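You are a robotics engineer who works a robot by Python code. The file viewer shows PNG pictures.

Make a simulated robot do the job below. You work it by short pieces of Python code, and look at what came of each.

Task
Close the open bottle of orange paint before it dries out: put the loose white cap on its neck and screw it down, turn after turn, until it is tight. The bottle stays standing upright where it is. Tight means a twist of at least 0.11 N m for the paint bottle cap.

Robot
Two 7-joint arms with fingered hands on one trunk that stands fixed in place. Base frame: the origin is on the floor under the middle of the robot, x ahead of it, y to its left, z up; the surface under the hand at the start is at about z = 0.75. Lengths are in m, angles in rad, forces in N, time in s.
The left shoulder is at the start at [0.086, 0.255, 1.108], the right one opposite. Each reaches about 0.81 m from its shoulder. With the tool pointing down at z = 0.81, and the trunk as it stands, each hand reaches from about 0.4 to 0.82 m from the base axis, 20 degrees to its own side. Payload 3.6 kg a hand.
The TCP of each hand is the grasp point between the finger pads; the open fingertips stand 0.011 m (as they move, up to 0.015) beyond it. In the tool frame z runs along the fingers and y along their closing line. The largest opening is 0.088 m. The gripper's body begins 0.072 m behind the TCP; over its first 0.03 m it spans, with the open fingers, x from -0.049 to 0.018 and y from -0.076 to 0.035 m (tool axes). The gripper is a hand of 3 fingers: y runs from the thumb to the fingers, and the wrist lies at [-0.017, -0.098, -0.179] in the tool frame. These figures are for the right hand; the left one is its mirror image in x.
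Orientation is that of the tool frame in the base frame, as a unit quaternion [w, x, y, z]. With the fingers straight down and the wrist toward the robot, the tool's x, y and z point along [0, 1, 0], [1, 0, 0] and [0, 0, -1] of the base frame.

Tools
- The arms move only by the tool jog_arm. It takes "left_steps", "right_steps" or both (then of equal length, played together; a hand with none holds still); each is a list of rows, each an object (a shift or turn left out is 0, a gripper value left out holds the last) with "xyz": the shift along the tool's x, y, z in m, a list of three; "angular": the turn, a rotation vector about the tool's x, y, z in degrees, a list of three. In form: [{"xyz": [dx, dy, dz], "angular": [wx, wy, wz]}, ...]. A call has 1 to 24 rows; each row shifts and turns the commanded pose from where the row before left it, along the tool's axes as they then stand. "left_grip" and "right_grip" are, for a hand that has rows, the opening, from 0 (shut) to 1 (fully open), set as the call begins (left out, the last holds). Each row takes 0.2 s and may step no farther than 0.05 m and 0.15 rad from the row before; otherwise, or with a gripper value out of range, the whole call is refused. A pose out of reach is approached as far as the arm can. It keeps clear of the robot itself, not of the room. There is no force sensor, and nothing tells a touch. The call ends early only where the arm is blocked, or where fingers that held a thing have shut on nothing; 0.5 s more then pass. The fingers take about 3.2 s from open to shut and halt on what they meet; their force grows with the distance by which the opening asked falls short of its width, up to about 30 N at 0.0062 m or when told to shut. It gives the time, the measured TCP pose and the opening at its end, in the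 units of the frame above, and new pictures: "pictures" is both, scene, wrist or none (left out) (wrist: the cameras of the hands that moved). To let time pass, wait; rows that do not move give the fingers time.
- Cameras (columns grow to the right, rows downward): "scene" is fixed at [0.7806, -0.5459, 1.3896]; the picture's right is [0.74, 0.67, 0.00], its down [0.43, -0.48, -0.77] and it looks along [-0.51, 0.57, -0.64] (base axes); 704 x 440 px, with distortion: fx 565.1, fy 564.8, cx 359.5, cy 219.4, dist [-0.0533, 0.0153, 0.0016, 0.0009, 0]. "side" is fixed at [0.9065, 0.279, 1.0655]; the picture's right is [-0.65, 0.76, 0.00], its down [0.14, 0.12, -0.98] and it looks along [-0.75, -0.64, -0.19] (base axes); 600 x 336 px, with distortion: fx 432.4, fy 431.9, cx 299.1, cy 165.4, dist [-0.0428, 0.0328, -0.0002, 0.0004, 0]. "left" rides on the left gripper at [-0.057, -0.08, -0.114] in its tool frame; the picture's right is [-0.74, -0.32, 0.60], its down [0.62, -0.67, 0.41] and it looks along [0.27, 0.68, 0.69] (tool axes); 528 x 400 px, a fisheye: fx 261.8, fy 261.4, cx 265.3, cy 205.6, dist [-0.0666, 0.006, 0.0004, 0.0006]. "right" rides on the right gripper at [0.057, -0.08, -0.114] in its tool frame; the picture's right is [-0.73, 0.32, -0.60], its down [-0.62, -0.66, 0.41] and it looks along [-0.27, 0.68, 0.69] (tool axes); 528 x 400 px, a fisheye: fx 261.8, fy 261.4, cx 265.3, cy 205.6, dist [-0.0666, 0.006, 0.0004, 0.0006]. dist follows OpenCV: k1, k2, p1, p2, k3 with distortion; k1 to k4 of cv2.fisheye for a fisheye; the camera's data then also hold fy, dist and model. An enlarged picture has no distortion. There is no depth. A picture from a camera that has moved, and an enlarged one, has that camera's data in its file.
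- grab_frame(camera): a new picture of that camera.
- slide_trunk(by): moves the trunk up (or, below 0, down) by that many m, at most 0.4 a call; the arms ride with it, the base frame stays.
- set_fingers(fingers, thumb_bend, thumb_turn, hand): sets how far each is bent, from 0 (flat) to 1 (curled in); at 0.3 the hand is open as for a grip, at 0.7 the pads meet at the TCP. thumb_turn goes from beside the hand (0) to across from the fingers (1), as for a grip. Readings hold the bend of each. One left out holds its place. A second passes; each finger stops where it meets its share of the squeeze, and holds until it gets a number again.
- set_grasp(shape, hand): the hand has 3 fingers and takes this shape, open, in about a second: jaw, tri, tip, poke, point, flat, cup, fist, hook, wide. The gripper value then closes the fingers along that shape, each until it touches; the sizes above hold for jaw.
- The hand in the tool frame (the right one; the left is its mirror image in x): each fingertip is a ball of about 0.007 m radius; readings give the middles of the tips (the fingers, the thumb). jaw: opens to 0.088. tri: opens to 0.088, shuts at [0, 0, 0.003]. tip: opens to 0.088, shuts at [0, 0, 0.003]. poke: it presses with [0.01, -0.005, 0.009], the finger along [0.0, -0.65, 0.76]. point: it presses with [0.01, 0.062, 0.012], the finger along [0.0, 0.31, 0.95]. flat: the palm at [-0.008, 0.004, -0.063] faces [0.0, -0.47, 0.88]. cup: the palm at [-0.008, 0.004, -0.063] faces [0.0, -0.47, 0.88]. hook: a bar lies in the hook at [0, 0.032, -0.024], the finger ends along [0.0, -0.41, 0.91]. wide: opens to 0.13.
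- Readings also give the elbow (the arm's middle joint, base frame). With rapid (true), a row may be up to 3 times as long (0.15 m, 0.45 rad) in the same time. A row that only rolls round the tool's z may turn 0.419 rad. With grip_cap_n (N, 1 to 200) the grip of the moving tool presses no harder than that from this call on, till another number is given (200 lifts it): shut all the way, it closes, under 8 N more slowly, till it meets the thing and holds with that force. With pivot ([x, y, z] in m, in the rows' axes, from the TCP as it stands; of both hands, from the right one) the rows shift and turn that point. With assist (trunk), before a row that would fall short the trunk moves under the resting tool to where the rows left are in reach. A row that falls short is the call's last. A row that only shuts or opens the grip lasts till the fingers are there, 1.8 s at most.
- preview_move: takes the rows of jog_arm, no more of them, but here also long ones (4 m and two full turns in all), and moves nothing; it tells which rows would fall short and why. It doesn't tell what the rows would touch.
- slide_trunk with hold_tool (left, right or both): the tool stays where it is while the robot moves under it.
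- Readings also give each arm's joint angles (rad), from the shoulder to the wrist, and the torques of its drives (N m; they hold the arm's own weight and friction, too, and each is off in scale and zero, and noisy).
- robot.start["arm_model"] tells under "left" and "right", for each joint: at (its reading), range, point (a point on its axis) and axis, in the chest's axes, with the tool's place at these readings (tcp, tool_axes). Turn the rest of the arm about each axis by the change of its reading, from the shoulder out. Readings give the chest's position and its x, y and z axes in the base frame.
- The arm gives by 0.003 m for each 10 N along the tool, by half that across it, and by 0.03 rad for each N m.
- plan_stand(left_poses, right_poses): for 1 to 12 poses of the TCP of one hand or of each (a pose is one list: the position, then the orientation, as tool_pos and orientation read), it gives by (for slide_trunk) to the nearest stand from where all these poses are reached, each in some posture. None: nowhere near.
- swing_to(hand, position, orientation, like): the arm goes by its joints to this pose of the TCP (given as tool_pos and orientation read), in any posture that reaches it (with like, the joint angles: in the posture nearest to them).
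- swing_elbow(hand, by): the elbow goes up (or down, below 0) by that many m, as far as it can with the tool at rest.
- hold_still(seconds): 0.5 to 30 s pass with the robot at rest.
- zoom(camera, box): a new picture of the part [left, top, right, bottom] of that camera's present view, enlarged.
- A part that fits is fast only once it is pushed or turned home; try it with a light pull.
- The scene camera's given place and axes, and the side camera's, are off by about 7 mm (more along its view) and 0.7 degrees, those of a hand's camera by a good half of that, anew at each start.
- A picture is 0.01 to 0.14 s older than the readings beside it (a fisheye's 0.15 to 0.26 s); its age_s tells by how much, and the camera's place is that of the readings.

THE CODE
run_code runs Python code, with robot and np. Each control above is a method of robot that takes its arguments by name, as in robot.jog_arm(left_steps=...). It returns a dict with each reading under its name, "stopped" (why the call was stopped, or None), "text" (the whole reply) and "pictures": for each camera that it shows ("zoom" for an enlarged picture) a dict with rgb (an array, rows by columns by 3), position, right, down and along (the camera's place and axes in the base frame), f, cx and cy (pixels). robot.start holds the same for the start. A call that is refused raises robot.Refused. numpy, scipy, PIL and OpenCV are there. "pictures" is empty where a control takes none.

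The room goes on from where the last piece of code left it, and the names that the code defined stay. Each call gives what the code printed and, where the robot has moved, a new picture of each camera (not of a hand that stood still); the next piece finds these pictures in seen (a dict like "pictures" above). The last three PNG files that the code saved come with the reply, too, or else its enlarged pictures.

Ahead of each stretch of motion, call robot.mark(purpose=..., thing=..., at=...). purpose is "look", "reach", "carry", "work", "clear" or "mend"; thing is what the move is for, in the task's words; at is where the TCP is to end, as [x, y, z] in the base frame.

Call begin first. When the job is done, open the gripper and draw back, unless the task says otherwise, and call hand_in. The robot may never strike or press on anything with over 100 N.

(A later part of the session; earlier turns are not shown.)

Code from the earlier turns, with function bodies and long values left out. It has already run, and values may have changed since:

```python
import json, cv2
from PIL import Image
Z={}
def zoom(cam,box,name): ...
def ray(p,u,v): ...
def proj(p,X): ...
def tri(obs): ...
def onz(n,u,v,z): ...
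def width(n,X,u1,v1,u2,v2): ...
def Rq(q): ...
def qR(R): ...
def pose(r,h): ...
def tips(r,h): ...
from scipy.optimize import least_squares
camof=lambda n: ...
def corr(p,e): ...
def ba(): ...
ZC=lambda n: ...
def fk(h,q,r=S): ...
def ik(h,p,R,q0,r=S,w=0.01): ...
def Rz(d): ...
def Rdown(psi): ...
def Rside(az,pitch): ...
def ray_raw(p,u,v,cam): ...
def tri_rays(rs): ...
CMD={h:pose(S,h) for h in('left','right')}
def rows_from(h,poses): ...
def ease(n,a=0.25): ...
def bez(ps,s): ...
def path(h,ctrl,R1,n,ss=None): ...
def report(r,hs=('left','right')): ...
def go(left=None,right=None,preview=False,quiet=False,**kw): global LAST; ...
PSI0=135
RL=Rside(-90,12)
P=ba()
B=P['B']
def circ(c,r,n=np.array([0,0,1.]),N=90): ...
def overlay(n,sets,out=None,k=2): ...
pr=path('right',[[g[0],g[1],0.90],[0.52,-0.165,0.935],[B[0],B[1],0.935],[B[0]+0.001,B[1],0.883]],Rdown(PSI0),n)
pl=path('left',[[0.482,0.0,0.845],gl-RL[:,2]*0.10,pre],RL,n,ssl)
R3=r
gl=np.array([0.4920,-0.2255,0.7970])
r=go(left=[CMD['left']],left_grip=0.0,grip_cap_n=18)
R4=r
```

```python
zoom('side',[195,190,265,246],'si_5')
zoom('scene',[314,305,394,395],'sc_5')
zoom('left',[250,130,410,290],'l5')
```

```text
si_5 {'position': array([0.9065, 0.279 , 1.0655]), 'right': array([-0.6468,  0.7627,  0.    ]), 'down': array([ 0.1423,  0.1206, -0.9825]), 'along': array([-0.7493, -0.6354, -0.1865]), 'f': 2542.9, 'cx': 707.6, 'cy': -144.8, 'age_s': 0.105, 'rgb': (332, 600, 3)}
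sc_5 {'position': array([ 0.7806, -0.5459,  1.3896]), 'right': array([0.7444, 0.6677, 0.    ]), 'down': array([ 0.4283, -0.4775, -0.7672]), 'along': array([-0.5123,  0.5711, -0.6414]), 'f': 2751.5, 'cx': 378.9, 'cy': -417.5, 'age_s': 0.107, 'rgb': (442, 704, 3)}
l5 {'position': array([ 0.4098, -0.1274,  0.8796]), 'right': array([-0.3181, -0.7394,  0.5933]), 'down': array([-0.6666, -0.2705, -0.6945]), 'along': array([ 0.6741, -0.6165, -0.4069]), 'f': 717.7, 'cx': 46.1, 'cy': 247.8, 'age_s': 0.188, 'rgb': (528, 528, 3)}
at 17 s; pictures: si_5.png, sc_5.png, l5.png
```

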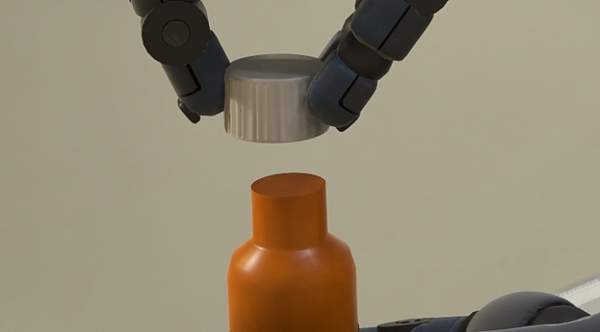

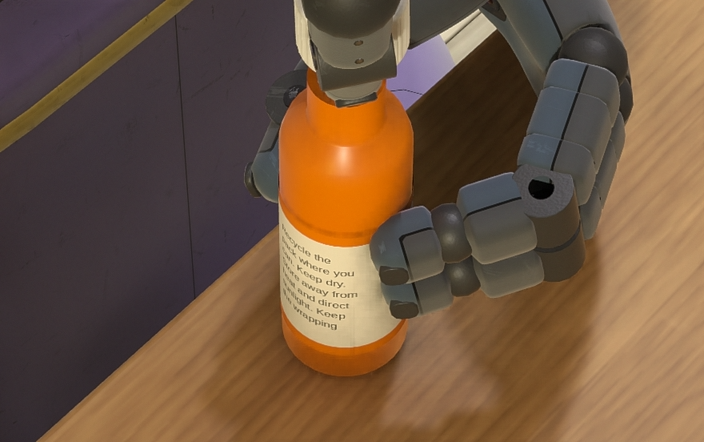

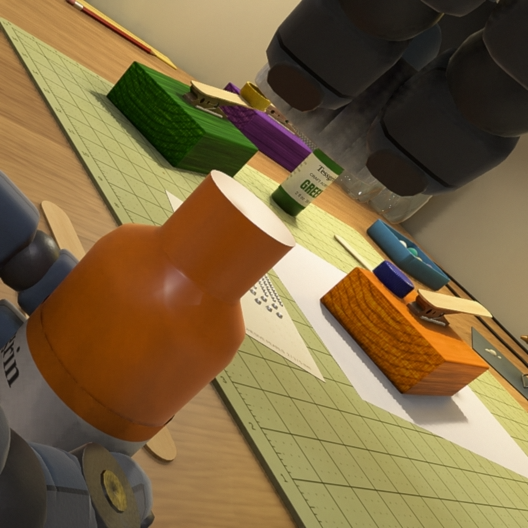

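```python
def fitpt(obs,x0):
    def f(X):
        r=[]
        for n,u,v in obs:
            p=ZC(n);uv=proj(p,X);s=np.linalg.norm(X-p['position'])/p['f']*1e3
            r.append((uv[0]-u)*s)
            if v is not None:r.append((uv[1]-v)*s)
        return r
    s=least_squares(f,x0);return s.x,s.fun
N,e=fitpt([('si_5',288.5,184.5),('sc_5',347,None)],B);print('neck',N,e)
N0,e=fitpt([('si_3',281,211.5),('sc_b',351.5,None)],B);print('neck before',N0,e)
K,e=fitpt([('si_5',276.5,67),('sc_5',352.2,None)],B+[0,0,.03]);print('cap top',K,e)
Kb,e=fitpt([('si_5',277.3,129),('sc_5',352.2,None)],B+[0,0,.03]);print('cap bottom',Kb,e)
F,e=fitpt([('si_4',301,293),('sc_5',343.5,None)],B-[0,0,.1]);print('foot',F,e)
F0,e=fitpt([('si_b',295,272),('sc_b',353,None)],B-[0,0,.1]);print('foot before',F0,e)
print('lean',np.degrees((N-F)[:2]/.1),np.degrees((N0-F0)[:2]/.1))
p,R=pose(R4,'right');print('cap top in tool',R.T@(K-p))
for n in('r4','l5','si_5'):
    overlay(n,[circ(N,.0097),circ(K,.0137),circ(Kb,.0137)],k=2)
```

```text
neck [ 0.4882 -0.2282  0.8567] [-0. -0.  0.]
neck before [ 0.4907 -0.2294  0.8566] [-0.  0. -0.]
cap top [ 0.4905 -0.2283  0.8894] [-0. -0.  0.]
cap bottom [ 0.4907 -0.2288  0.8725] [ 0. -0. -0.]
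foot [ 0.4872 -0.2304  0.7518] [-0. -0. -0.]
foot before [ 0.4908 -0.2305  0.7513] [-0. -0. -0.]
lean [0.563  1.2521] [-0.0208  0.6475]
cap top in tool [ 0.0005 -0.0011 -0.0041]
at 17 s; pictures: r4_o.png, l5_o.png, si_5_o.png
```

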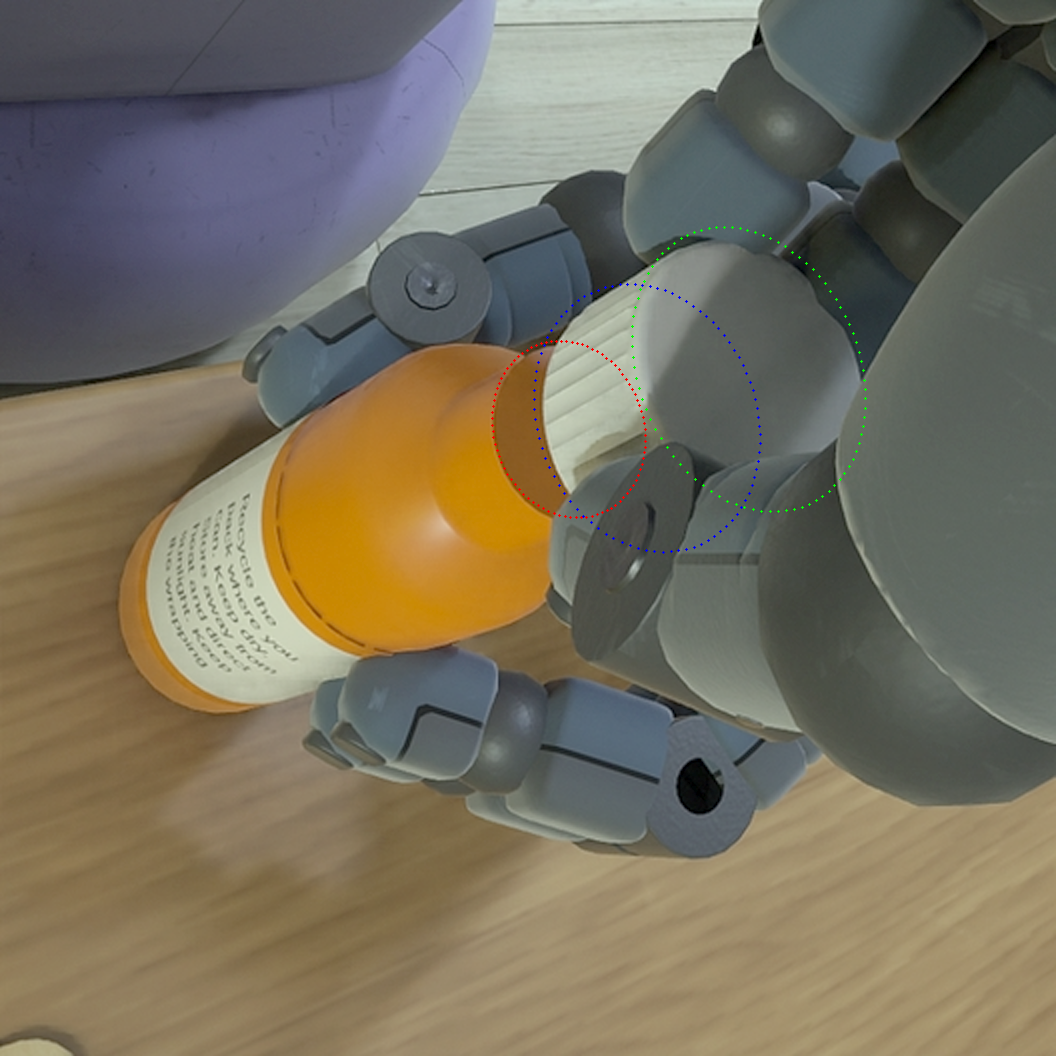

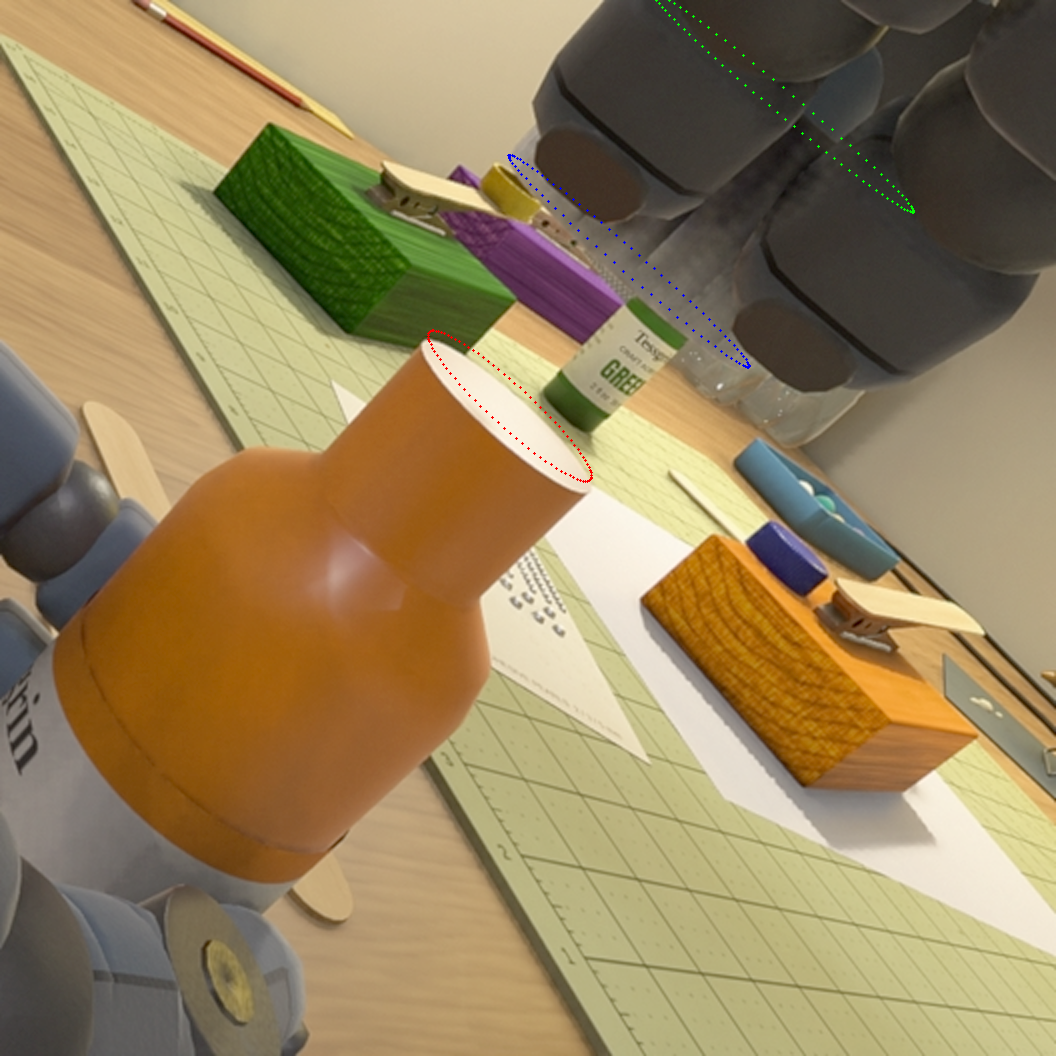

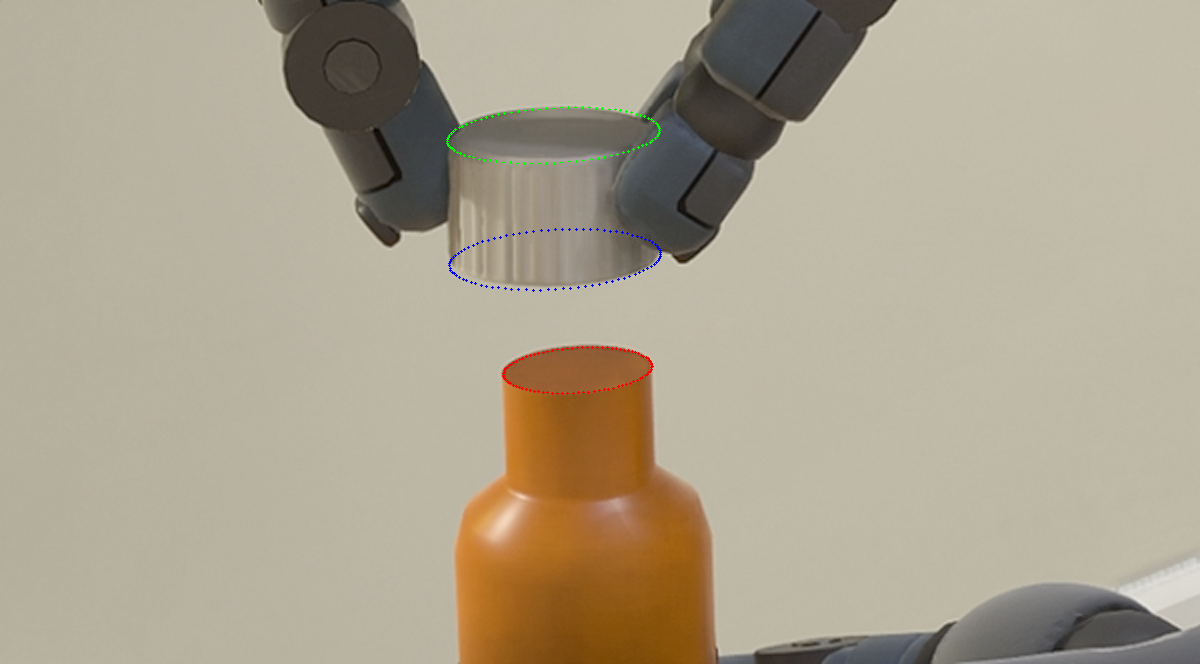

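```python
robot.mark(purpose="carry",thing="white cap",at=[0.488,-0.227,0.859])
t=CMD['right'][0]+[-0.0024,0.0,-0.0145]
r=go(right=path('right',[t+[0,0,0.007],t],Rdown(PSI0),4));R5=r
zoom('side',[195,190,265,246],'si_6')
zoom('scene',[324,300,384,350],'sc_6')
zoom('left',[250,130,410,290],'l6')
```

```text
t 18.0 stopped None chest [0.0693, -0.0005, 1.1105]
left pos [ 0.4906 -0.2278  0.7985] err mm [-1.4 -2.3  1.5] rot err deg [ 0.17  0.   -0.  ] w 0.0249 bend [0.6, 0.58, 1.0]
   tips [[-0.0098, 0.0189, 0.0043], [0.0094, 0.0191, 0.0045], [0.0003, -0.0237, 0.0037]] 
   q [0.616, -0.112, -1.037, 1.292, -0.15, -0.239, 1.922] tau [6.81, -6.99, 2.06, 4.34, -0.02, 0.58, -0.07] elbow [0.2333, 0.1916, 0.8356]
right pos [ 0.4872 -0.2294  0.8689] err mm [-2.2  0.3  0.4] rot err deg [0.02 0.26 0.03] w 0.0182 bend [0.63, 0.6, 1.0]
   tips [[0.0101, 0.0153, 0.0036], [-0.0101, 0.0151, 0.0029], [0.0018, -0.0184, 0.0017]] 
   q [1.333, 0.717, -1.114, 1.477, 1.901, -1.756, -1.58] tau [13.11, 0.82, 5.31, 1.6, 0.51, 0.07, 0.18] elbow [0.3206, -0.4398, 1.021]
si_6 {'position': array([0.9065, 0.279 , 1.0655]), 'right': array([-0.6468,  0.7627,  0.    ]), 'down': array([ 0.1423,  0.1206, -0.9825]), 'along': array([-0.7493, -0.6354, -0.1865]), 'f': 2542.9, 'cx': 707.6, 'cy': -144.8, 'age_s': 0.124, 'rgb': (332, 600, 3)}
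sc_6 {'position': array([ 0.7806, -0.5459,  1.3896]), 'right': array([0.7444, 0.6677, 0.    ]), 'down': array([ 0.4283, -0.4775, -0.7672]), 'along': array([-0.5123,  0.5711, -0.6414]), 'f': 4963.8, 'cx': 400.7, 'cy': -708.7, 'age_s': 0.092, 'rgb': (442, 704, 3)}
l6 {'position': array([ 0.4099, -0.1275,  0.8796]), 'right': array([-0.3183, -0.7396,  0.593 ]), 'down': array([-0.6663, -0.2704, -0.6949]), 'along': array([ 0.6742, -0.6164, -0.4068]), 'f': 717.7, 'cx': 46.1, 'cy': 247.8, 'age_s': 0.207, 'rgb': (528, 528, 3)}
at 18 s; pictures: scene, right, side, si_6.png, sc_6.png, l6.png
```

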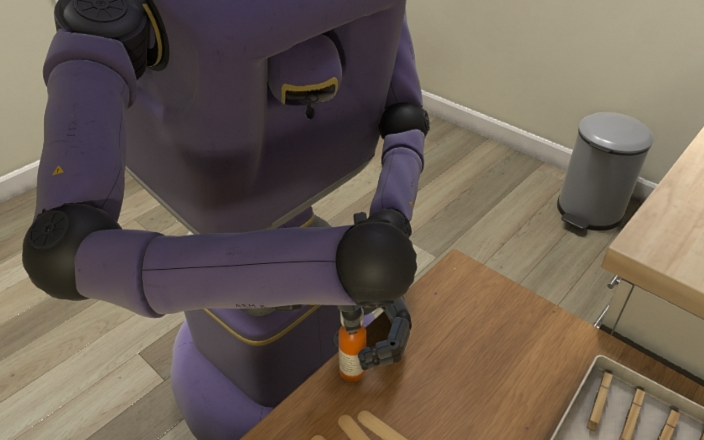

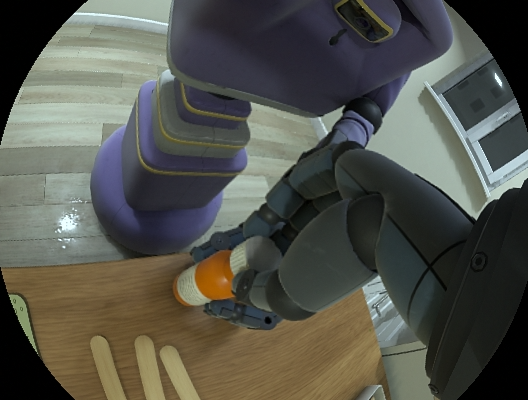

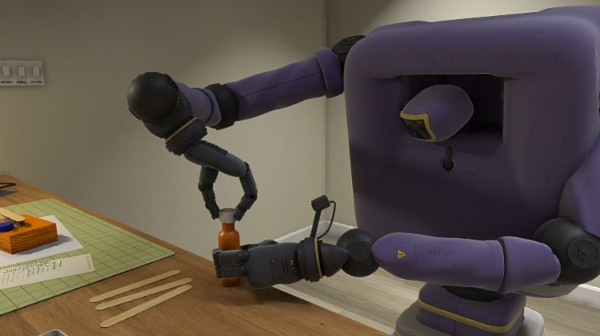

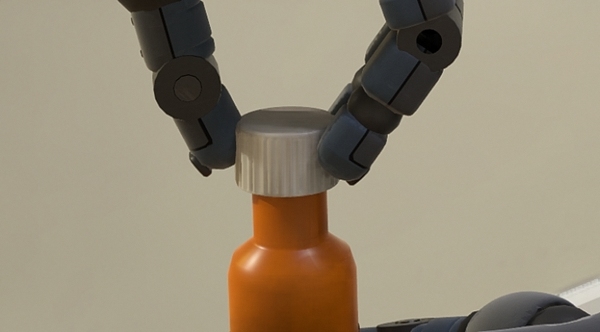

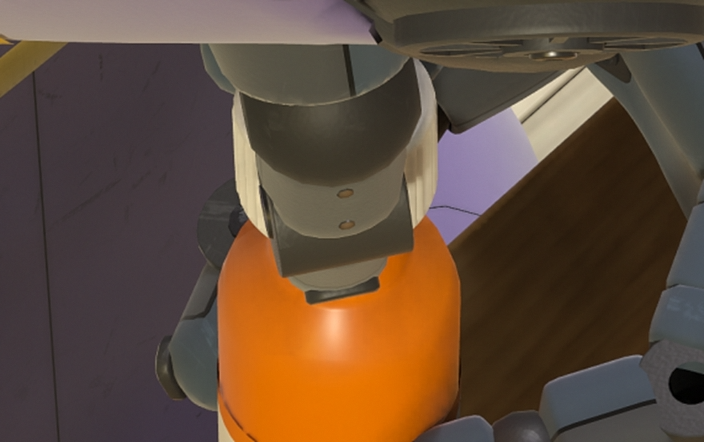

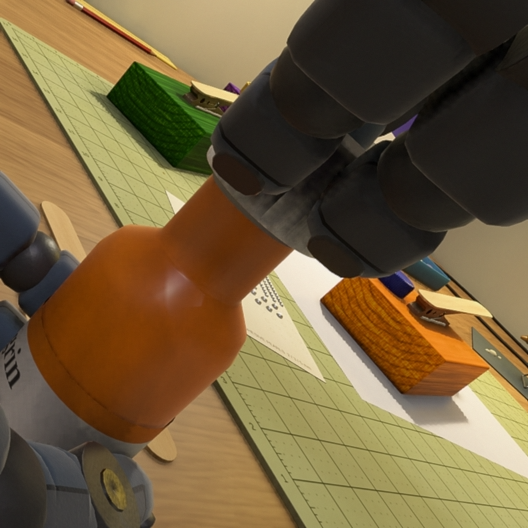

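```python
def taus(n=12):
    T=[];L=[];Pp=[]
    for i in range(n):
        r=robot.grab_frame(camera='side')
        if 'right_joint torques' not in r: return None
        T.append(r['right_joint torques']);L.append(r['left_joint torques']);Pp.append(r['right_tool_pos'])
    return np.mean(T,0),np.std(T,0),np.mean(L,0),np.mean(Pp,0),r['t']
T5=taus();print(T5)
t=CMD['right'][0]+[0.0006,0.0005,-0.008]
r=go(right=path('right',[t+[0,0,0.005],t],Rdown(PSI0),4));R6=r
T6=taus();print(T6)
zoom('side',[195,190,265,246],'si_7')
zoom('left',[250,130,410,290],'l7')
```

```text
None
t 19.0 stopped None chest [0.0695, -0.0006, 1.1113]
left pos [ 0.4903 -0.2275  0.7986] err mm [-1.7 -2.   1.6] rot err deg [ 0.17  0.   -0.  ] w 0.0248 bend [0.6, 0.58, 1.0]
   tips [[-0.0098, 0.0189, 0.0043], [0.0094, 0.0191, 0.0045], [0.0003, -0.0237, 0.0037]] 
   q [0.616, -0.112, -1.037, 1.288, -0.15, -0.236, 1.922] tau [7.07, -7.47, 1.36, 4.52, -0.06, 0.59, -0.07] elbow [0.2333, 0.1916, 0.8356]
right pos [ 0.4882 -0.2274  0.8677] err mm [-1.8  1.8  7.2] rot err deg [0.27 0.24 0.03] w 0.0187 bend [0.64, 0.6, 1.0]
   tips [[0.0101, 0.0135, 0.0028], [-0.0102, 0.0141, 0.0034], [0.0004, -0.0193, 0.0019]] 
   q [1.33, 0.712, -1.114, 1.468, 1.897, -1.754, -1.587] tau [9.07, 1.35, 2.83, 1.22, -0.36, 0.47, 0.03] elbow [0.322, -0.4394, 1.0196]
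None
si_7 {'position': array([0.9065, 0.279 , 1.0655]), 'right': array([-0.6468,  0.7627,  0.    ]), 'down': array([ 0.1423,  0.1206, -0.9825]), 'along': array([-0.7493, -0.6354, -0.1865]), 'f': 2542.9, 'cx': 707.6, 'cy': -144.8, 'age_s': 0.127, 'rgb': (332, 600, 3)}
l7 {'position': array([ 0.4096, -0.1272,  0.8796]), 'right': array([-0.3187, -0.7393,  0.5931]), 'down': array([-0.666 , -0.2706, -0.6951]), 'along': array([ 0.6744, -0.6166, -0.4062]), 'f': 717.7, 'cx': 46.1, 'cy': 247.8, 'age_s': 0.209, 'rgb': (528, 528, 3)}
at 19 s; pictures: scene, side, si_7.png, l7.png
```

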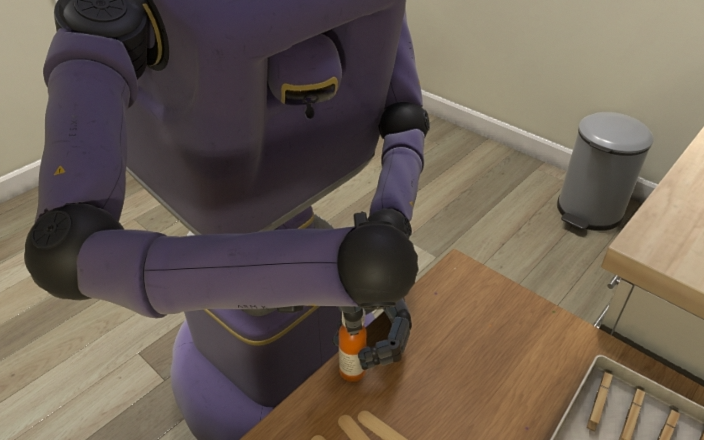

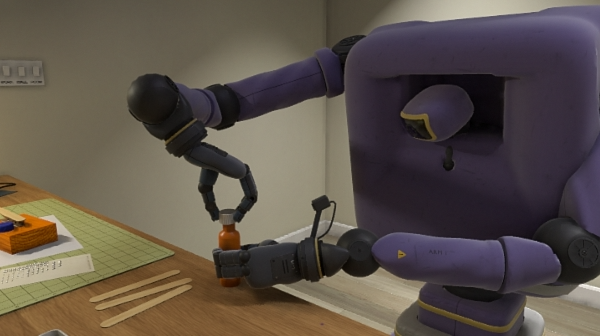

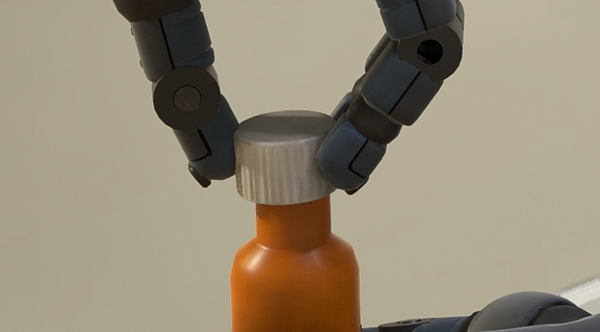

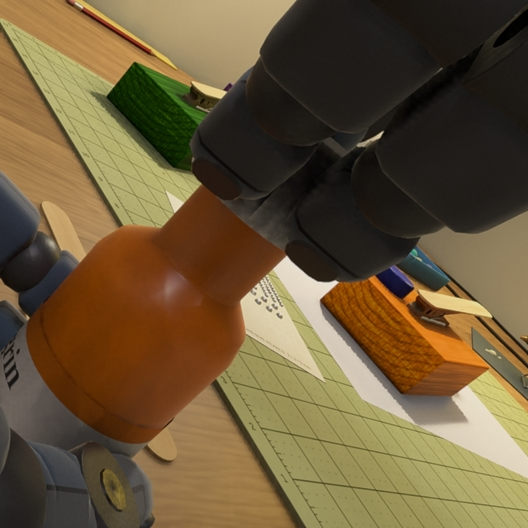

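```python
zoom('side',[210,203,246,233],'si_8')
zoom('left',[305,155,385,235],'l8')
zoom('right',[200,210,300,310],'r8')
for n in('l8',):
    im=Z[n]['rgb'];im=(255*np.clip(im/255.*1.5,0,1)**0.55).astype(np.uint8);Image.fromarray(cv2.resize(im,None,fx=1.6,fy=1.6,interpolation=cv2.INTER_CUBIC)).save(n+'.png')
def wrench(r1,r0,h='right'):
    p,R,pts,axs=fk(h,r1[h+'_joint angles'],r1)
    J=np.r_[np.cross(axs,p-pts).T,axs.T]
    d=np.array(r1[h+'_joint torques'])-np.array(r0[h+'_joint torques'])
    W=1/np.array([.5,.5,.4,.4,.07,.07,.07])
    return np.linalg.lstsq(J.T[:,:3]*W[:,None],d*W,rcond=None)[0],np.linalg.lstsq(J.T*W[:,None],d*W,rcond=None)[0]
print(wrench(R6,R5))
```

```text
si_8 {'position': array([0.9065, 0.279 , 1.0655]), 'right': array([-0.6468,  0.7627,  0.    ]), 'down': array([ 0.1423,  0.1206, -0.9825]), 'along': array([-0.7493, -0.6354, -0.1865]), 'f': 4760.0, 'cx': 1084.4, 'cy': -415.2, 'age_s': 0.127, 'rgb': (332, 600, 3)}
l8 {'position': array([ 0.4096, -0.1272,  0.8796]), 'right': array([-0.3187, -0.7393,  0.5931]), 'down': array([-0.666 , -0.2706, -0.6951]), 'along': array([ 0.6744, -0.6166, -0.4062]), 'f': 1484.6, 'cx': -227.9, 'cy': 332.0, 'age_s': 0.209, 'rgb': (528, 528, 3)}
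r8 {'position': array([ 0.5054, -0.3245,  0.9815]), 'right': array([0.2957, 0.7432, 0.6002]), 'down': array([ 0.9098, -0.0275, -0.4141]), 'along': array([-0.2912,  0.6686, -0.6843]), 'f': 1249.6, 'cx': 346.1, 'cy': -21.4, 'age_s': 0.232, 'rgb': (528, 528, 3)}
(array([ 0.7067,  0.9135, -9.774 ]), array([-3.5249, -0.683 , -9.8231,  0.3201, -0.7656, -0.3716]))
at 19 s; pictures: si_8.png, r8.png, l8.png
```

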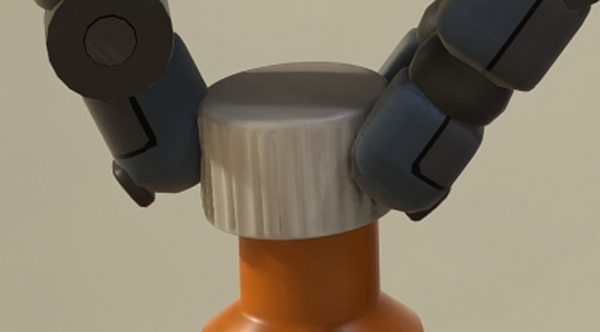

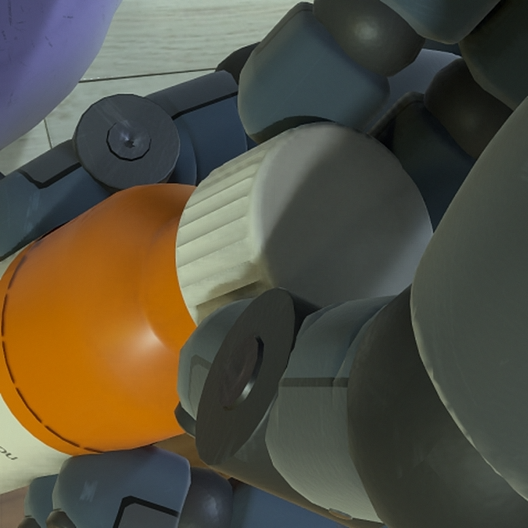

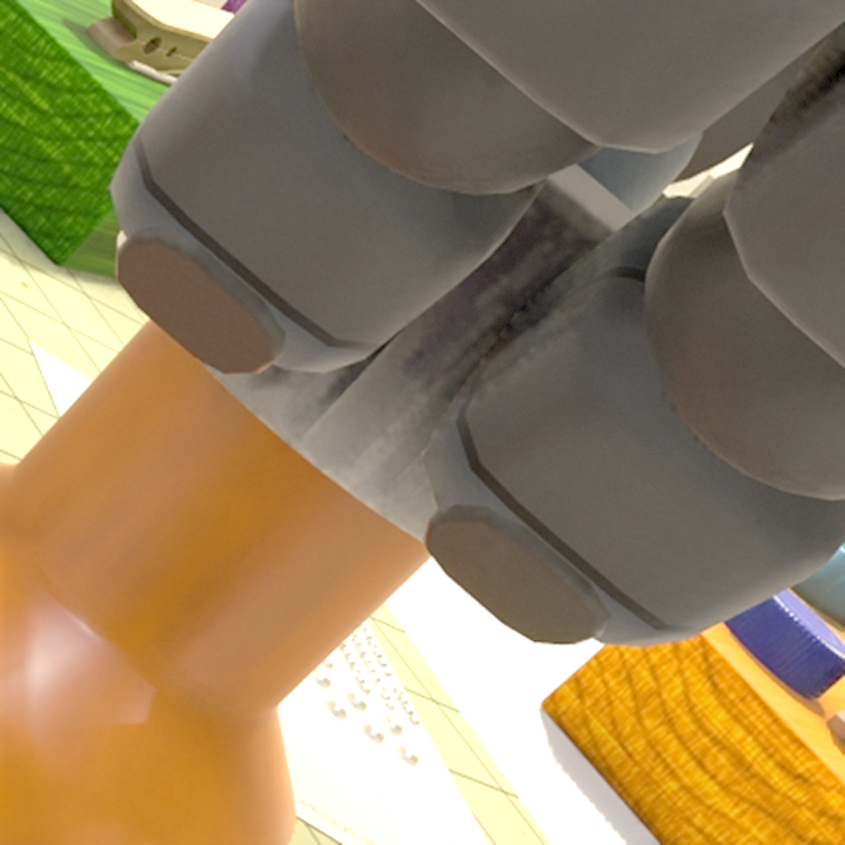

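```python
zoom('scene',[324,300,384,350],'sc_8')
a=np.concatenate([Z['sc_6']['rgb'][:,130:520],Z['sc_8']['rgb'][:,130:520]],1)
Image.fromarray(cv2.resize(a,None,fx=1.6,fy=1.6,interpolation=cv2.INTER_CUBIC)).save('cmp1.png')
a=np.concatenate([Z['si_6']['rgb'][80:300,200:380],Z['si_7']['rgb'][80:300,200:380]],1)
Image.fromarray(cv2.resize(a,None,fx=3.5,fy=3.5,interpolation=cv2.INTER_CUBIC)).save('cmp2.png')
a=np.concatenate([Z['l6']['rgb'][100:330,150:400],Z['l7']['rgb'][100:330,150:400]],1);a=(255*(a/255.)**0.55).astype(np.uint8)
Image.fromarray(cv2.resize(a,None,fx=3,fy=3,interpolation=cv2.INTER_CUBIC)).save('cmp3.png')
```

```text
sc_8 {'position': array([ 0.7806, -0.5459,  1.3896]), 'right': array([0.7444, 0.6677, 0.    ]), 'down': array([ 0.4283, -0.4775, -0.7672]), 'along': array([-0.5123,  0.5711, -0.6414]), 'f': 4963.8, 'cx': 400.7, 'cy': -708.7, 'age_s': 0.095, 'rgb': (442, 704, 3)}
at 19 s; pictures: cmp1.png, cmp2.png, cmp3.png
```

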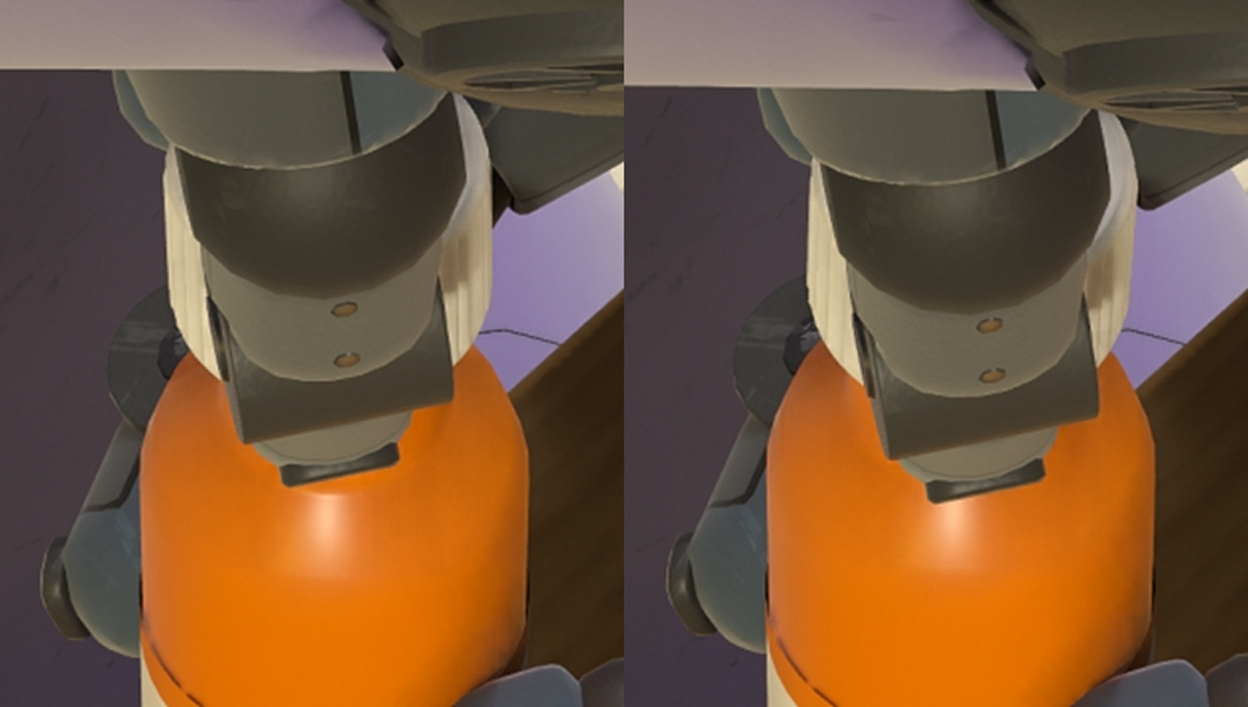

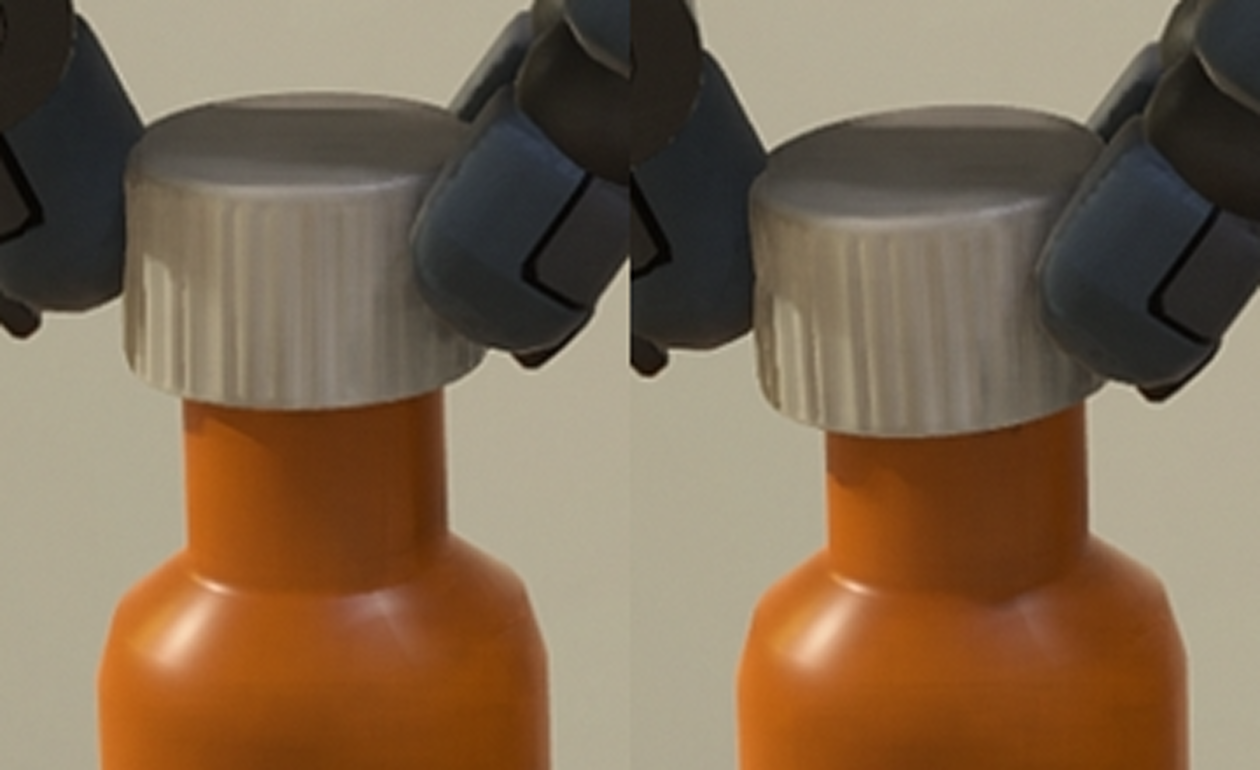

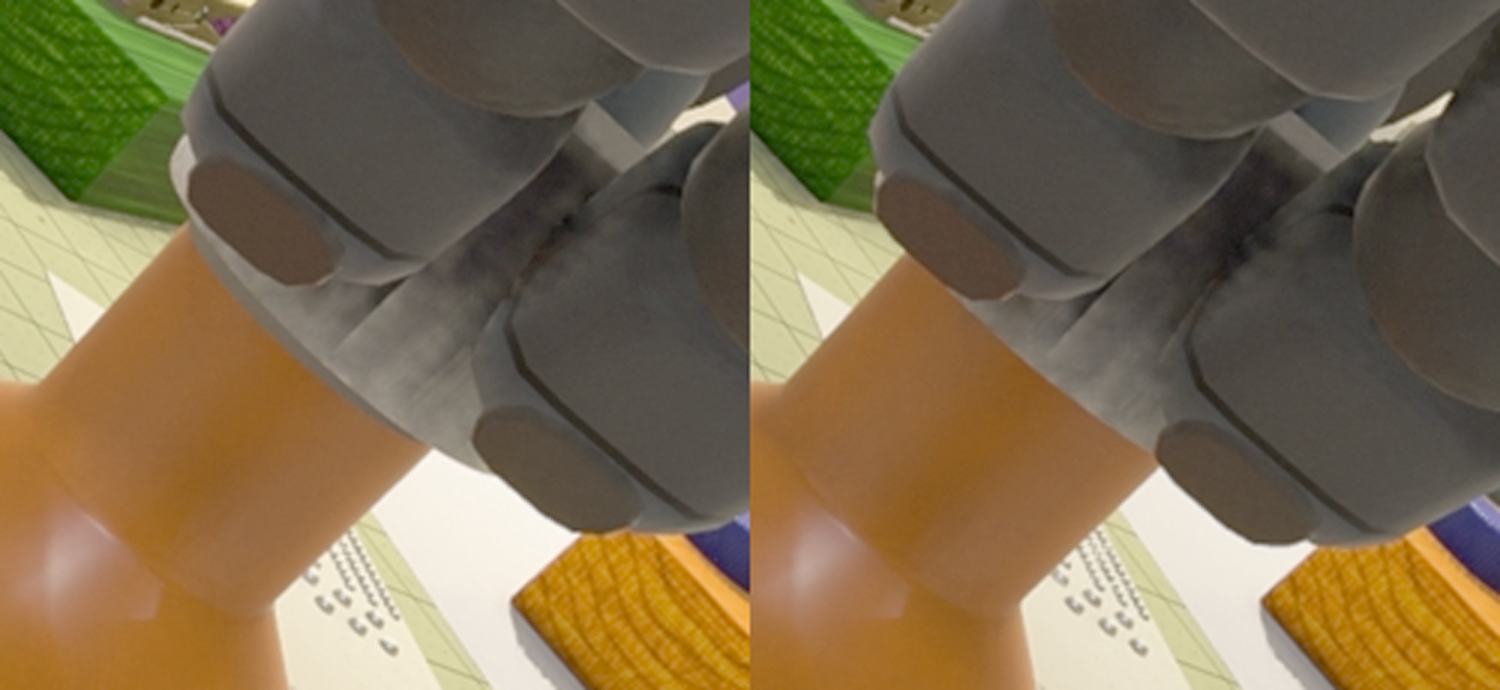

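```python
t=CMD['right'][0]+[-0.0019,0.0007,0.0042]
r=go(right=[(CMD['right'][0]+[-0.0003,0.0003,0.0042],Rdown(PSI0)),(t,Rdown(PSI0))]);R7=r
print(wrench(R7,R5))
def look(tag):
    import io,contextlib
    with contextlib.redirect_stdout(io.StringIO()):
        zoom('side',[195,190,265,246],'si_'+tag);zoom('scene',[324,300,384,350],'sc_'+tag);zoom('left',[250,130,410,290],'l'+tag);zoom('right',[200,210,300,310],'r'+tag)
    a=cv2.resize(Z['si_'+tag]['rgb'][80:300,200:380],None,fx=3.5,fy=3.5,interpolation=cv2.INTER_CUBIC)
    b=cv2.resize(Z['sc_'+tag]['rgb'][:,130:520],None,fx=1.6,fy=1.6,interpolation=cv2.INTER_CUBIC)
    b=np.pad(b,((0,a.shape[0]-b.shape[0]),(0,0),(0,0)))
    import os
    for k in('si_','sc_','l','r'): os.remove(k+tag+'.png')
    Image.fromarray(np.concatenate([a,b],1)).save('fixed.png')
    c=np.concatenate([Z['l'+tag]['rgb'],Z['r'+tag]['rgb']],1)
    Image.fromarray((255*(c/255.)**0.65).astype(np.uint8)).save('hands.png')
look('9')
```

```text
t 19.8 stopped None chest [0.0712, -0.0009, 1.1112]
left pos [ 0.4905 -0.2279  0.7986] err mm [-1.5 -2.4  1.6] rot err deg [ 0.17  0.   -0.  ] w 0.0243 bend [0.6, 0.58, 1.0]
   tips [[-0.0098, 0.0189, 0.0043], [0.0094, 0.0191, 0.0045], [-0.0006, -0.0245, 0.0028]] 
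   q [0.616, -0.112, -1.037, 1.292, -0.15, -0.239, 1.922] tau [6.55, -6.58, 2.35, 4.67, -0.03, 0.55, -0.01] elbow [0.2333, 0.1916, 0.8356]
right pos [ 0.485  -0.2269  0.8659] err mm [-3.1  1.6  1.2] rot err deg [ 0.12  0.3  -0.08] w 0.0183 bend [0.64, 0.6, 1.0]
   tips [[0.0101, 0.0135, 0.0028], [-0.0102, 0.0141, 0.0034], [-0.0005, -0.0203, 0.0016]] 
   q [1.326, 0.719, -1.112, 1.484, 1.895, -1.751, -1.578] tau [12.58, 1.85, 5.22, 2.28, 0.59, 0.08, 0.22] elbow [0.3209, -0.4386, 1.0153]
(array([-0.5145,  0.2391, -0.25  ]), array([-7.2655, -1.762 , -0.0983,  0.3723, -1.2202, -0.5949]))
at 20 s; pictures: scene, side, fixed.png, hands.png
```

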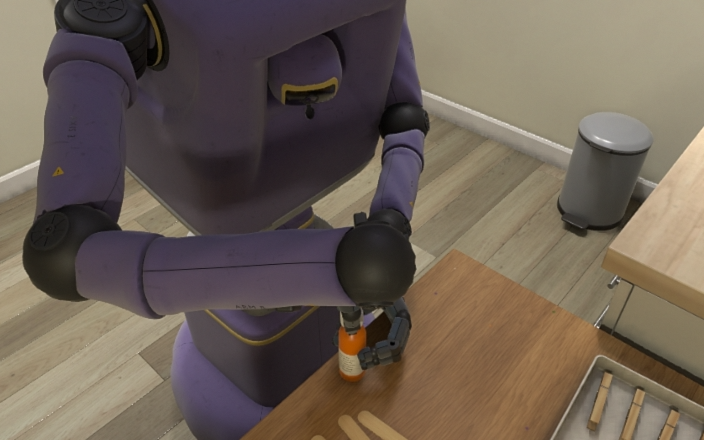

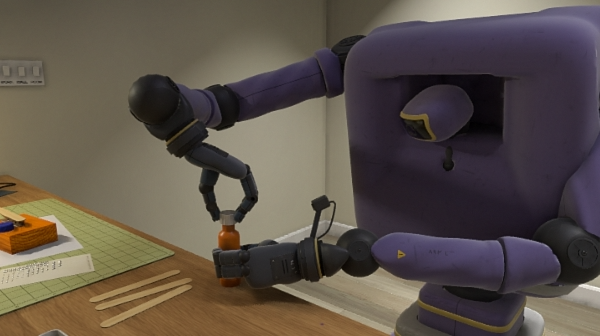

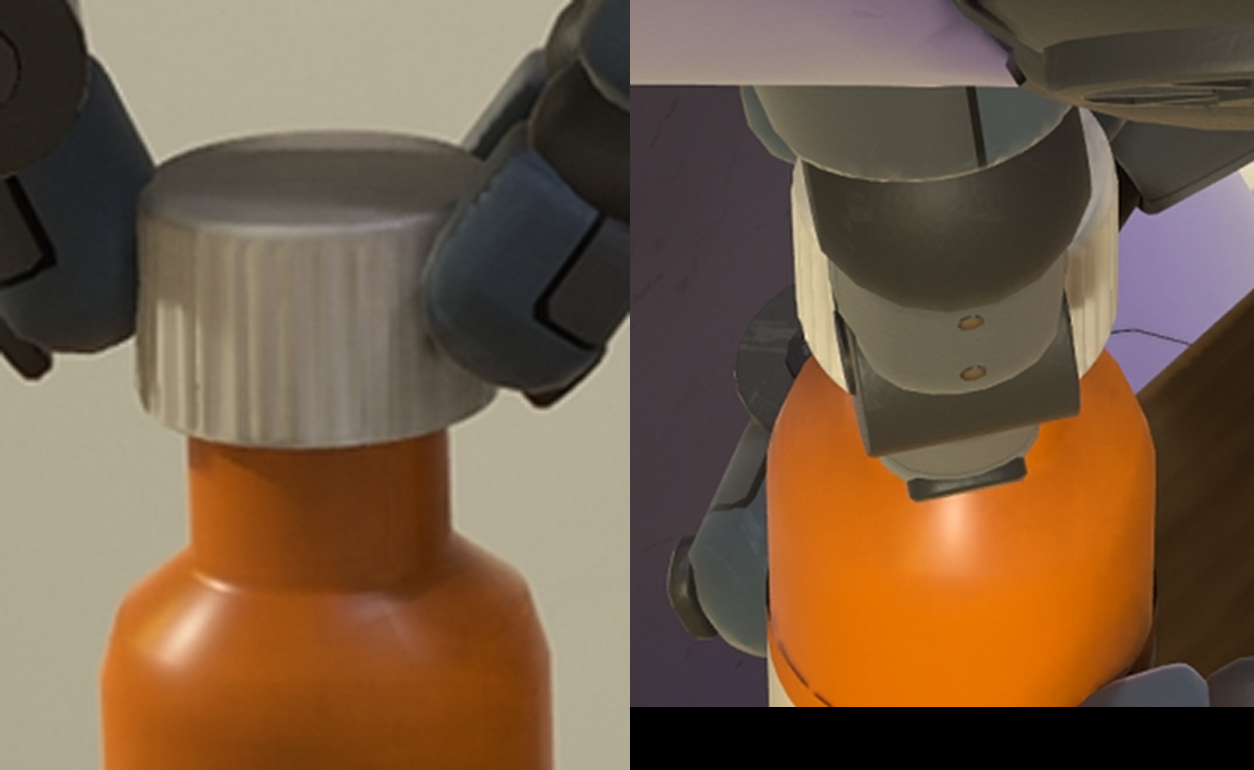

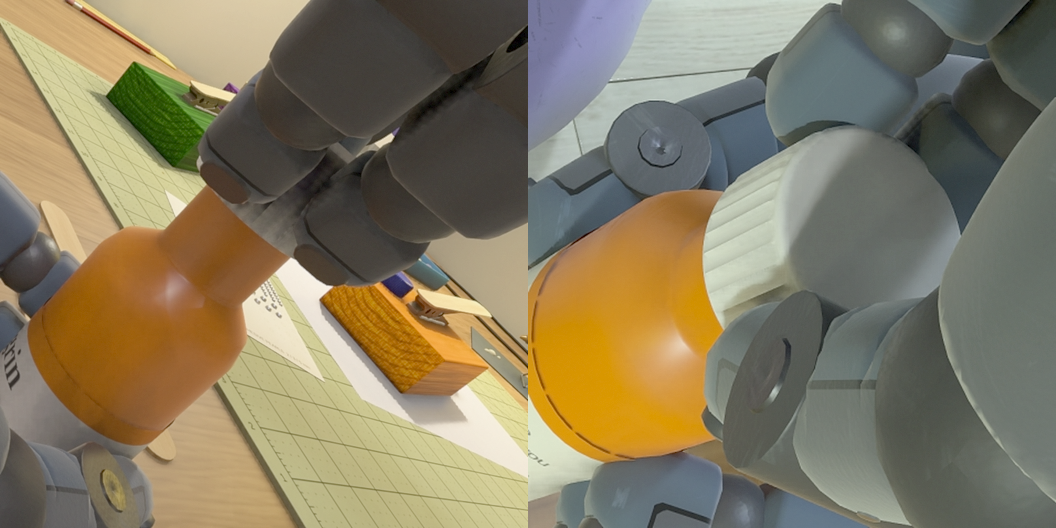

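```python
t=CMD['right'][0]+[0.0004,0.0001,-0.007]
r=go(right=path('right',[t],Rdown(PSI0),3));R8=r
print(wrench(R8,R5))
look('10')
```

```text
t 20.9 stopped None chest [0.0712, -0.0009, 1.1113]
left pos [ 0.4906 -0.2277  0.7988] err mm [-1.4 -2.2  1.8] rot err deg [ 0.17  0.   -0.  ] w 0.0243 bend [0.6, 0.58, 1.0]
   tips [[-0.0098, 0.0189, 0.0043], [0.0094, 0.0191, 0.0045], [-0.0006, -0.0245, 0.0028]] 
   q [0.616, -0.112, -1.037, 1.293, -0.15, -0.239, 1.922] tau [6.61, -6.45, 2.09, 4.55, -0.03, 0.49, -0.09] elbow [0.2333, 0.1916, 0.8356]
right pos [ 0.4863 -0.2264  0.8595] err mm [-2.2  2.   1.8] rot err deg [-0.03  0.36  0.03] w 0.0183 bend [0.64, 0.6, 1.0]
   tips [[0.0101, 0.0135, 0.0028], [-0.0102, 0.0141, 0.0034], [-0.0005, -0.0203, 0.0016]] 
   q [1.314, 0.712, -1.117, 1.471, 1.885, -1.744, -1.588] tau [13.18, 0.84, 5.76, 1.86, 0.74, 0.11, 0.15] elbow [0.3229, -0.4379, 1.0125]
(array([-0.2957,  0.6391,  1.0609]), array([-1.5604, -0.2177,  0.9244,  0.1885, -0.2318, -0.1111]))
at 21 s; pictures: scene, right, side, fixed.png, hands.png
```

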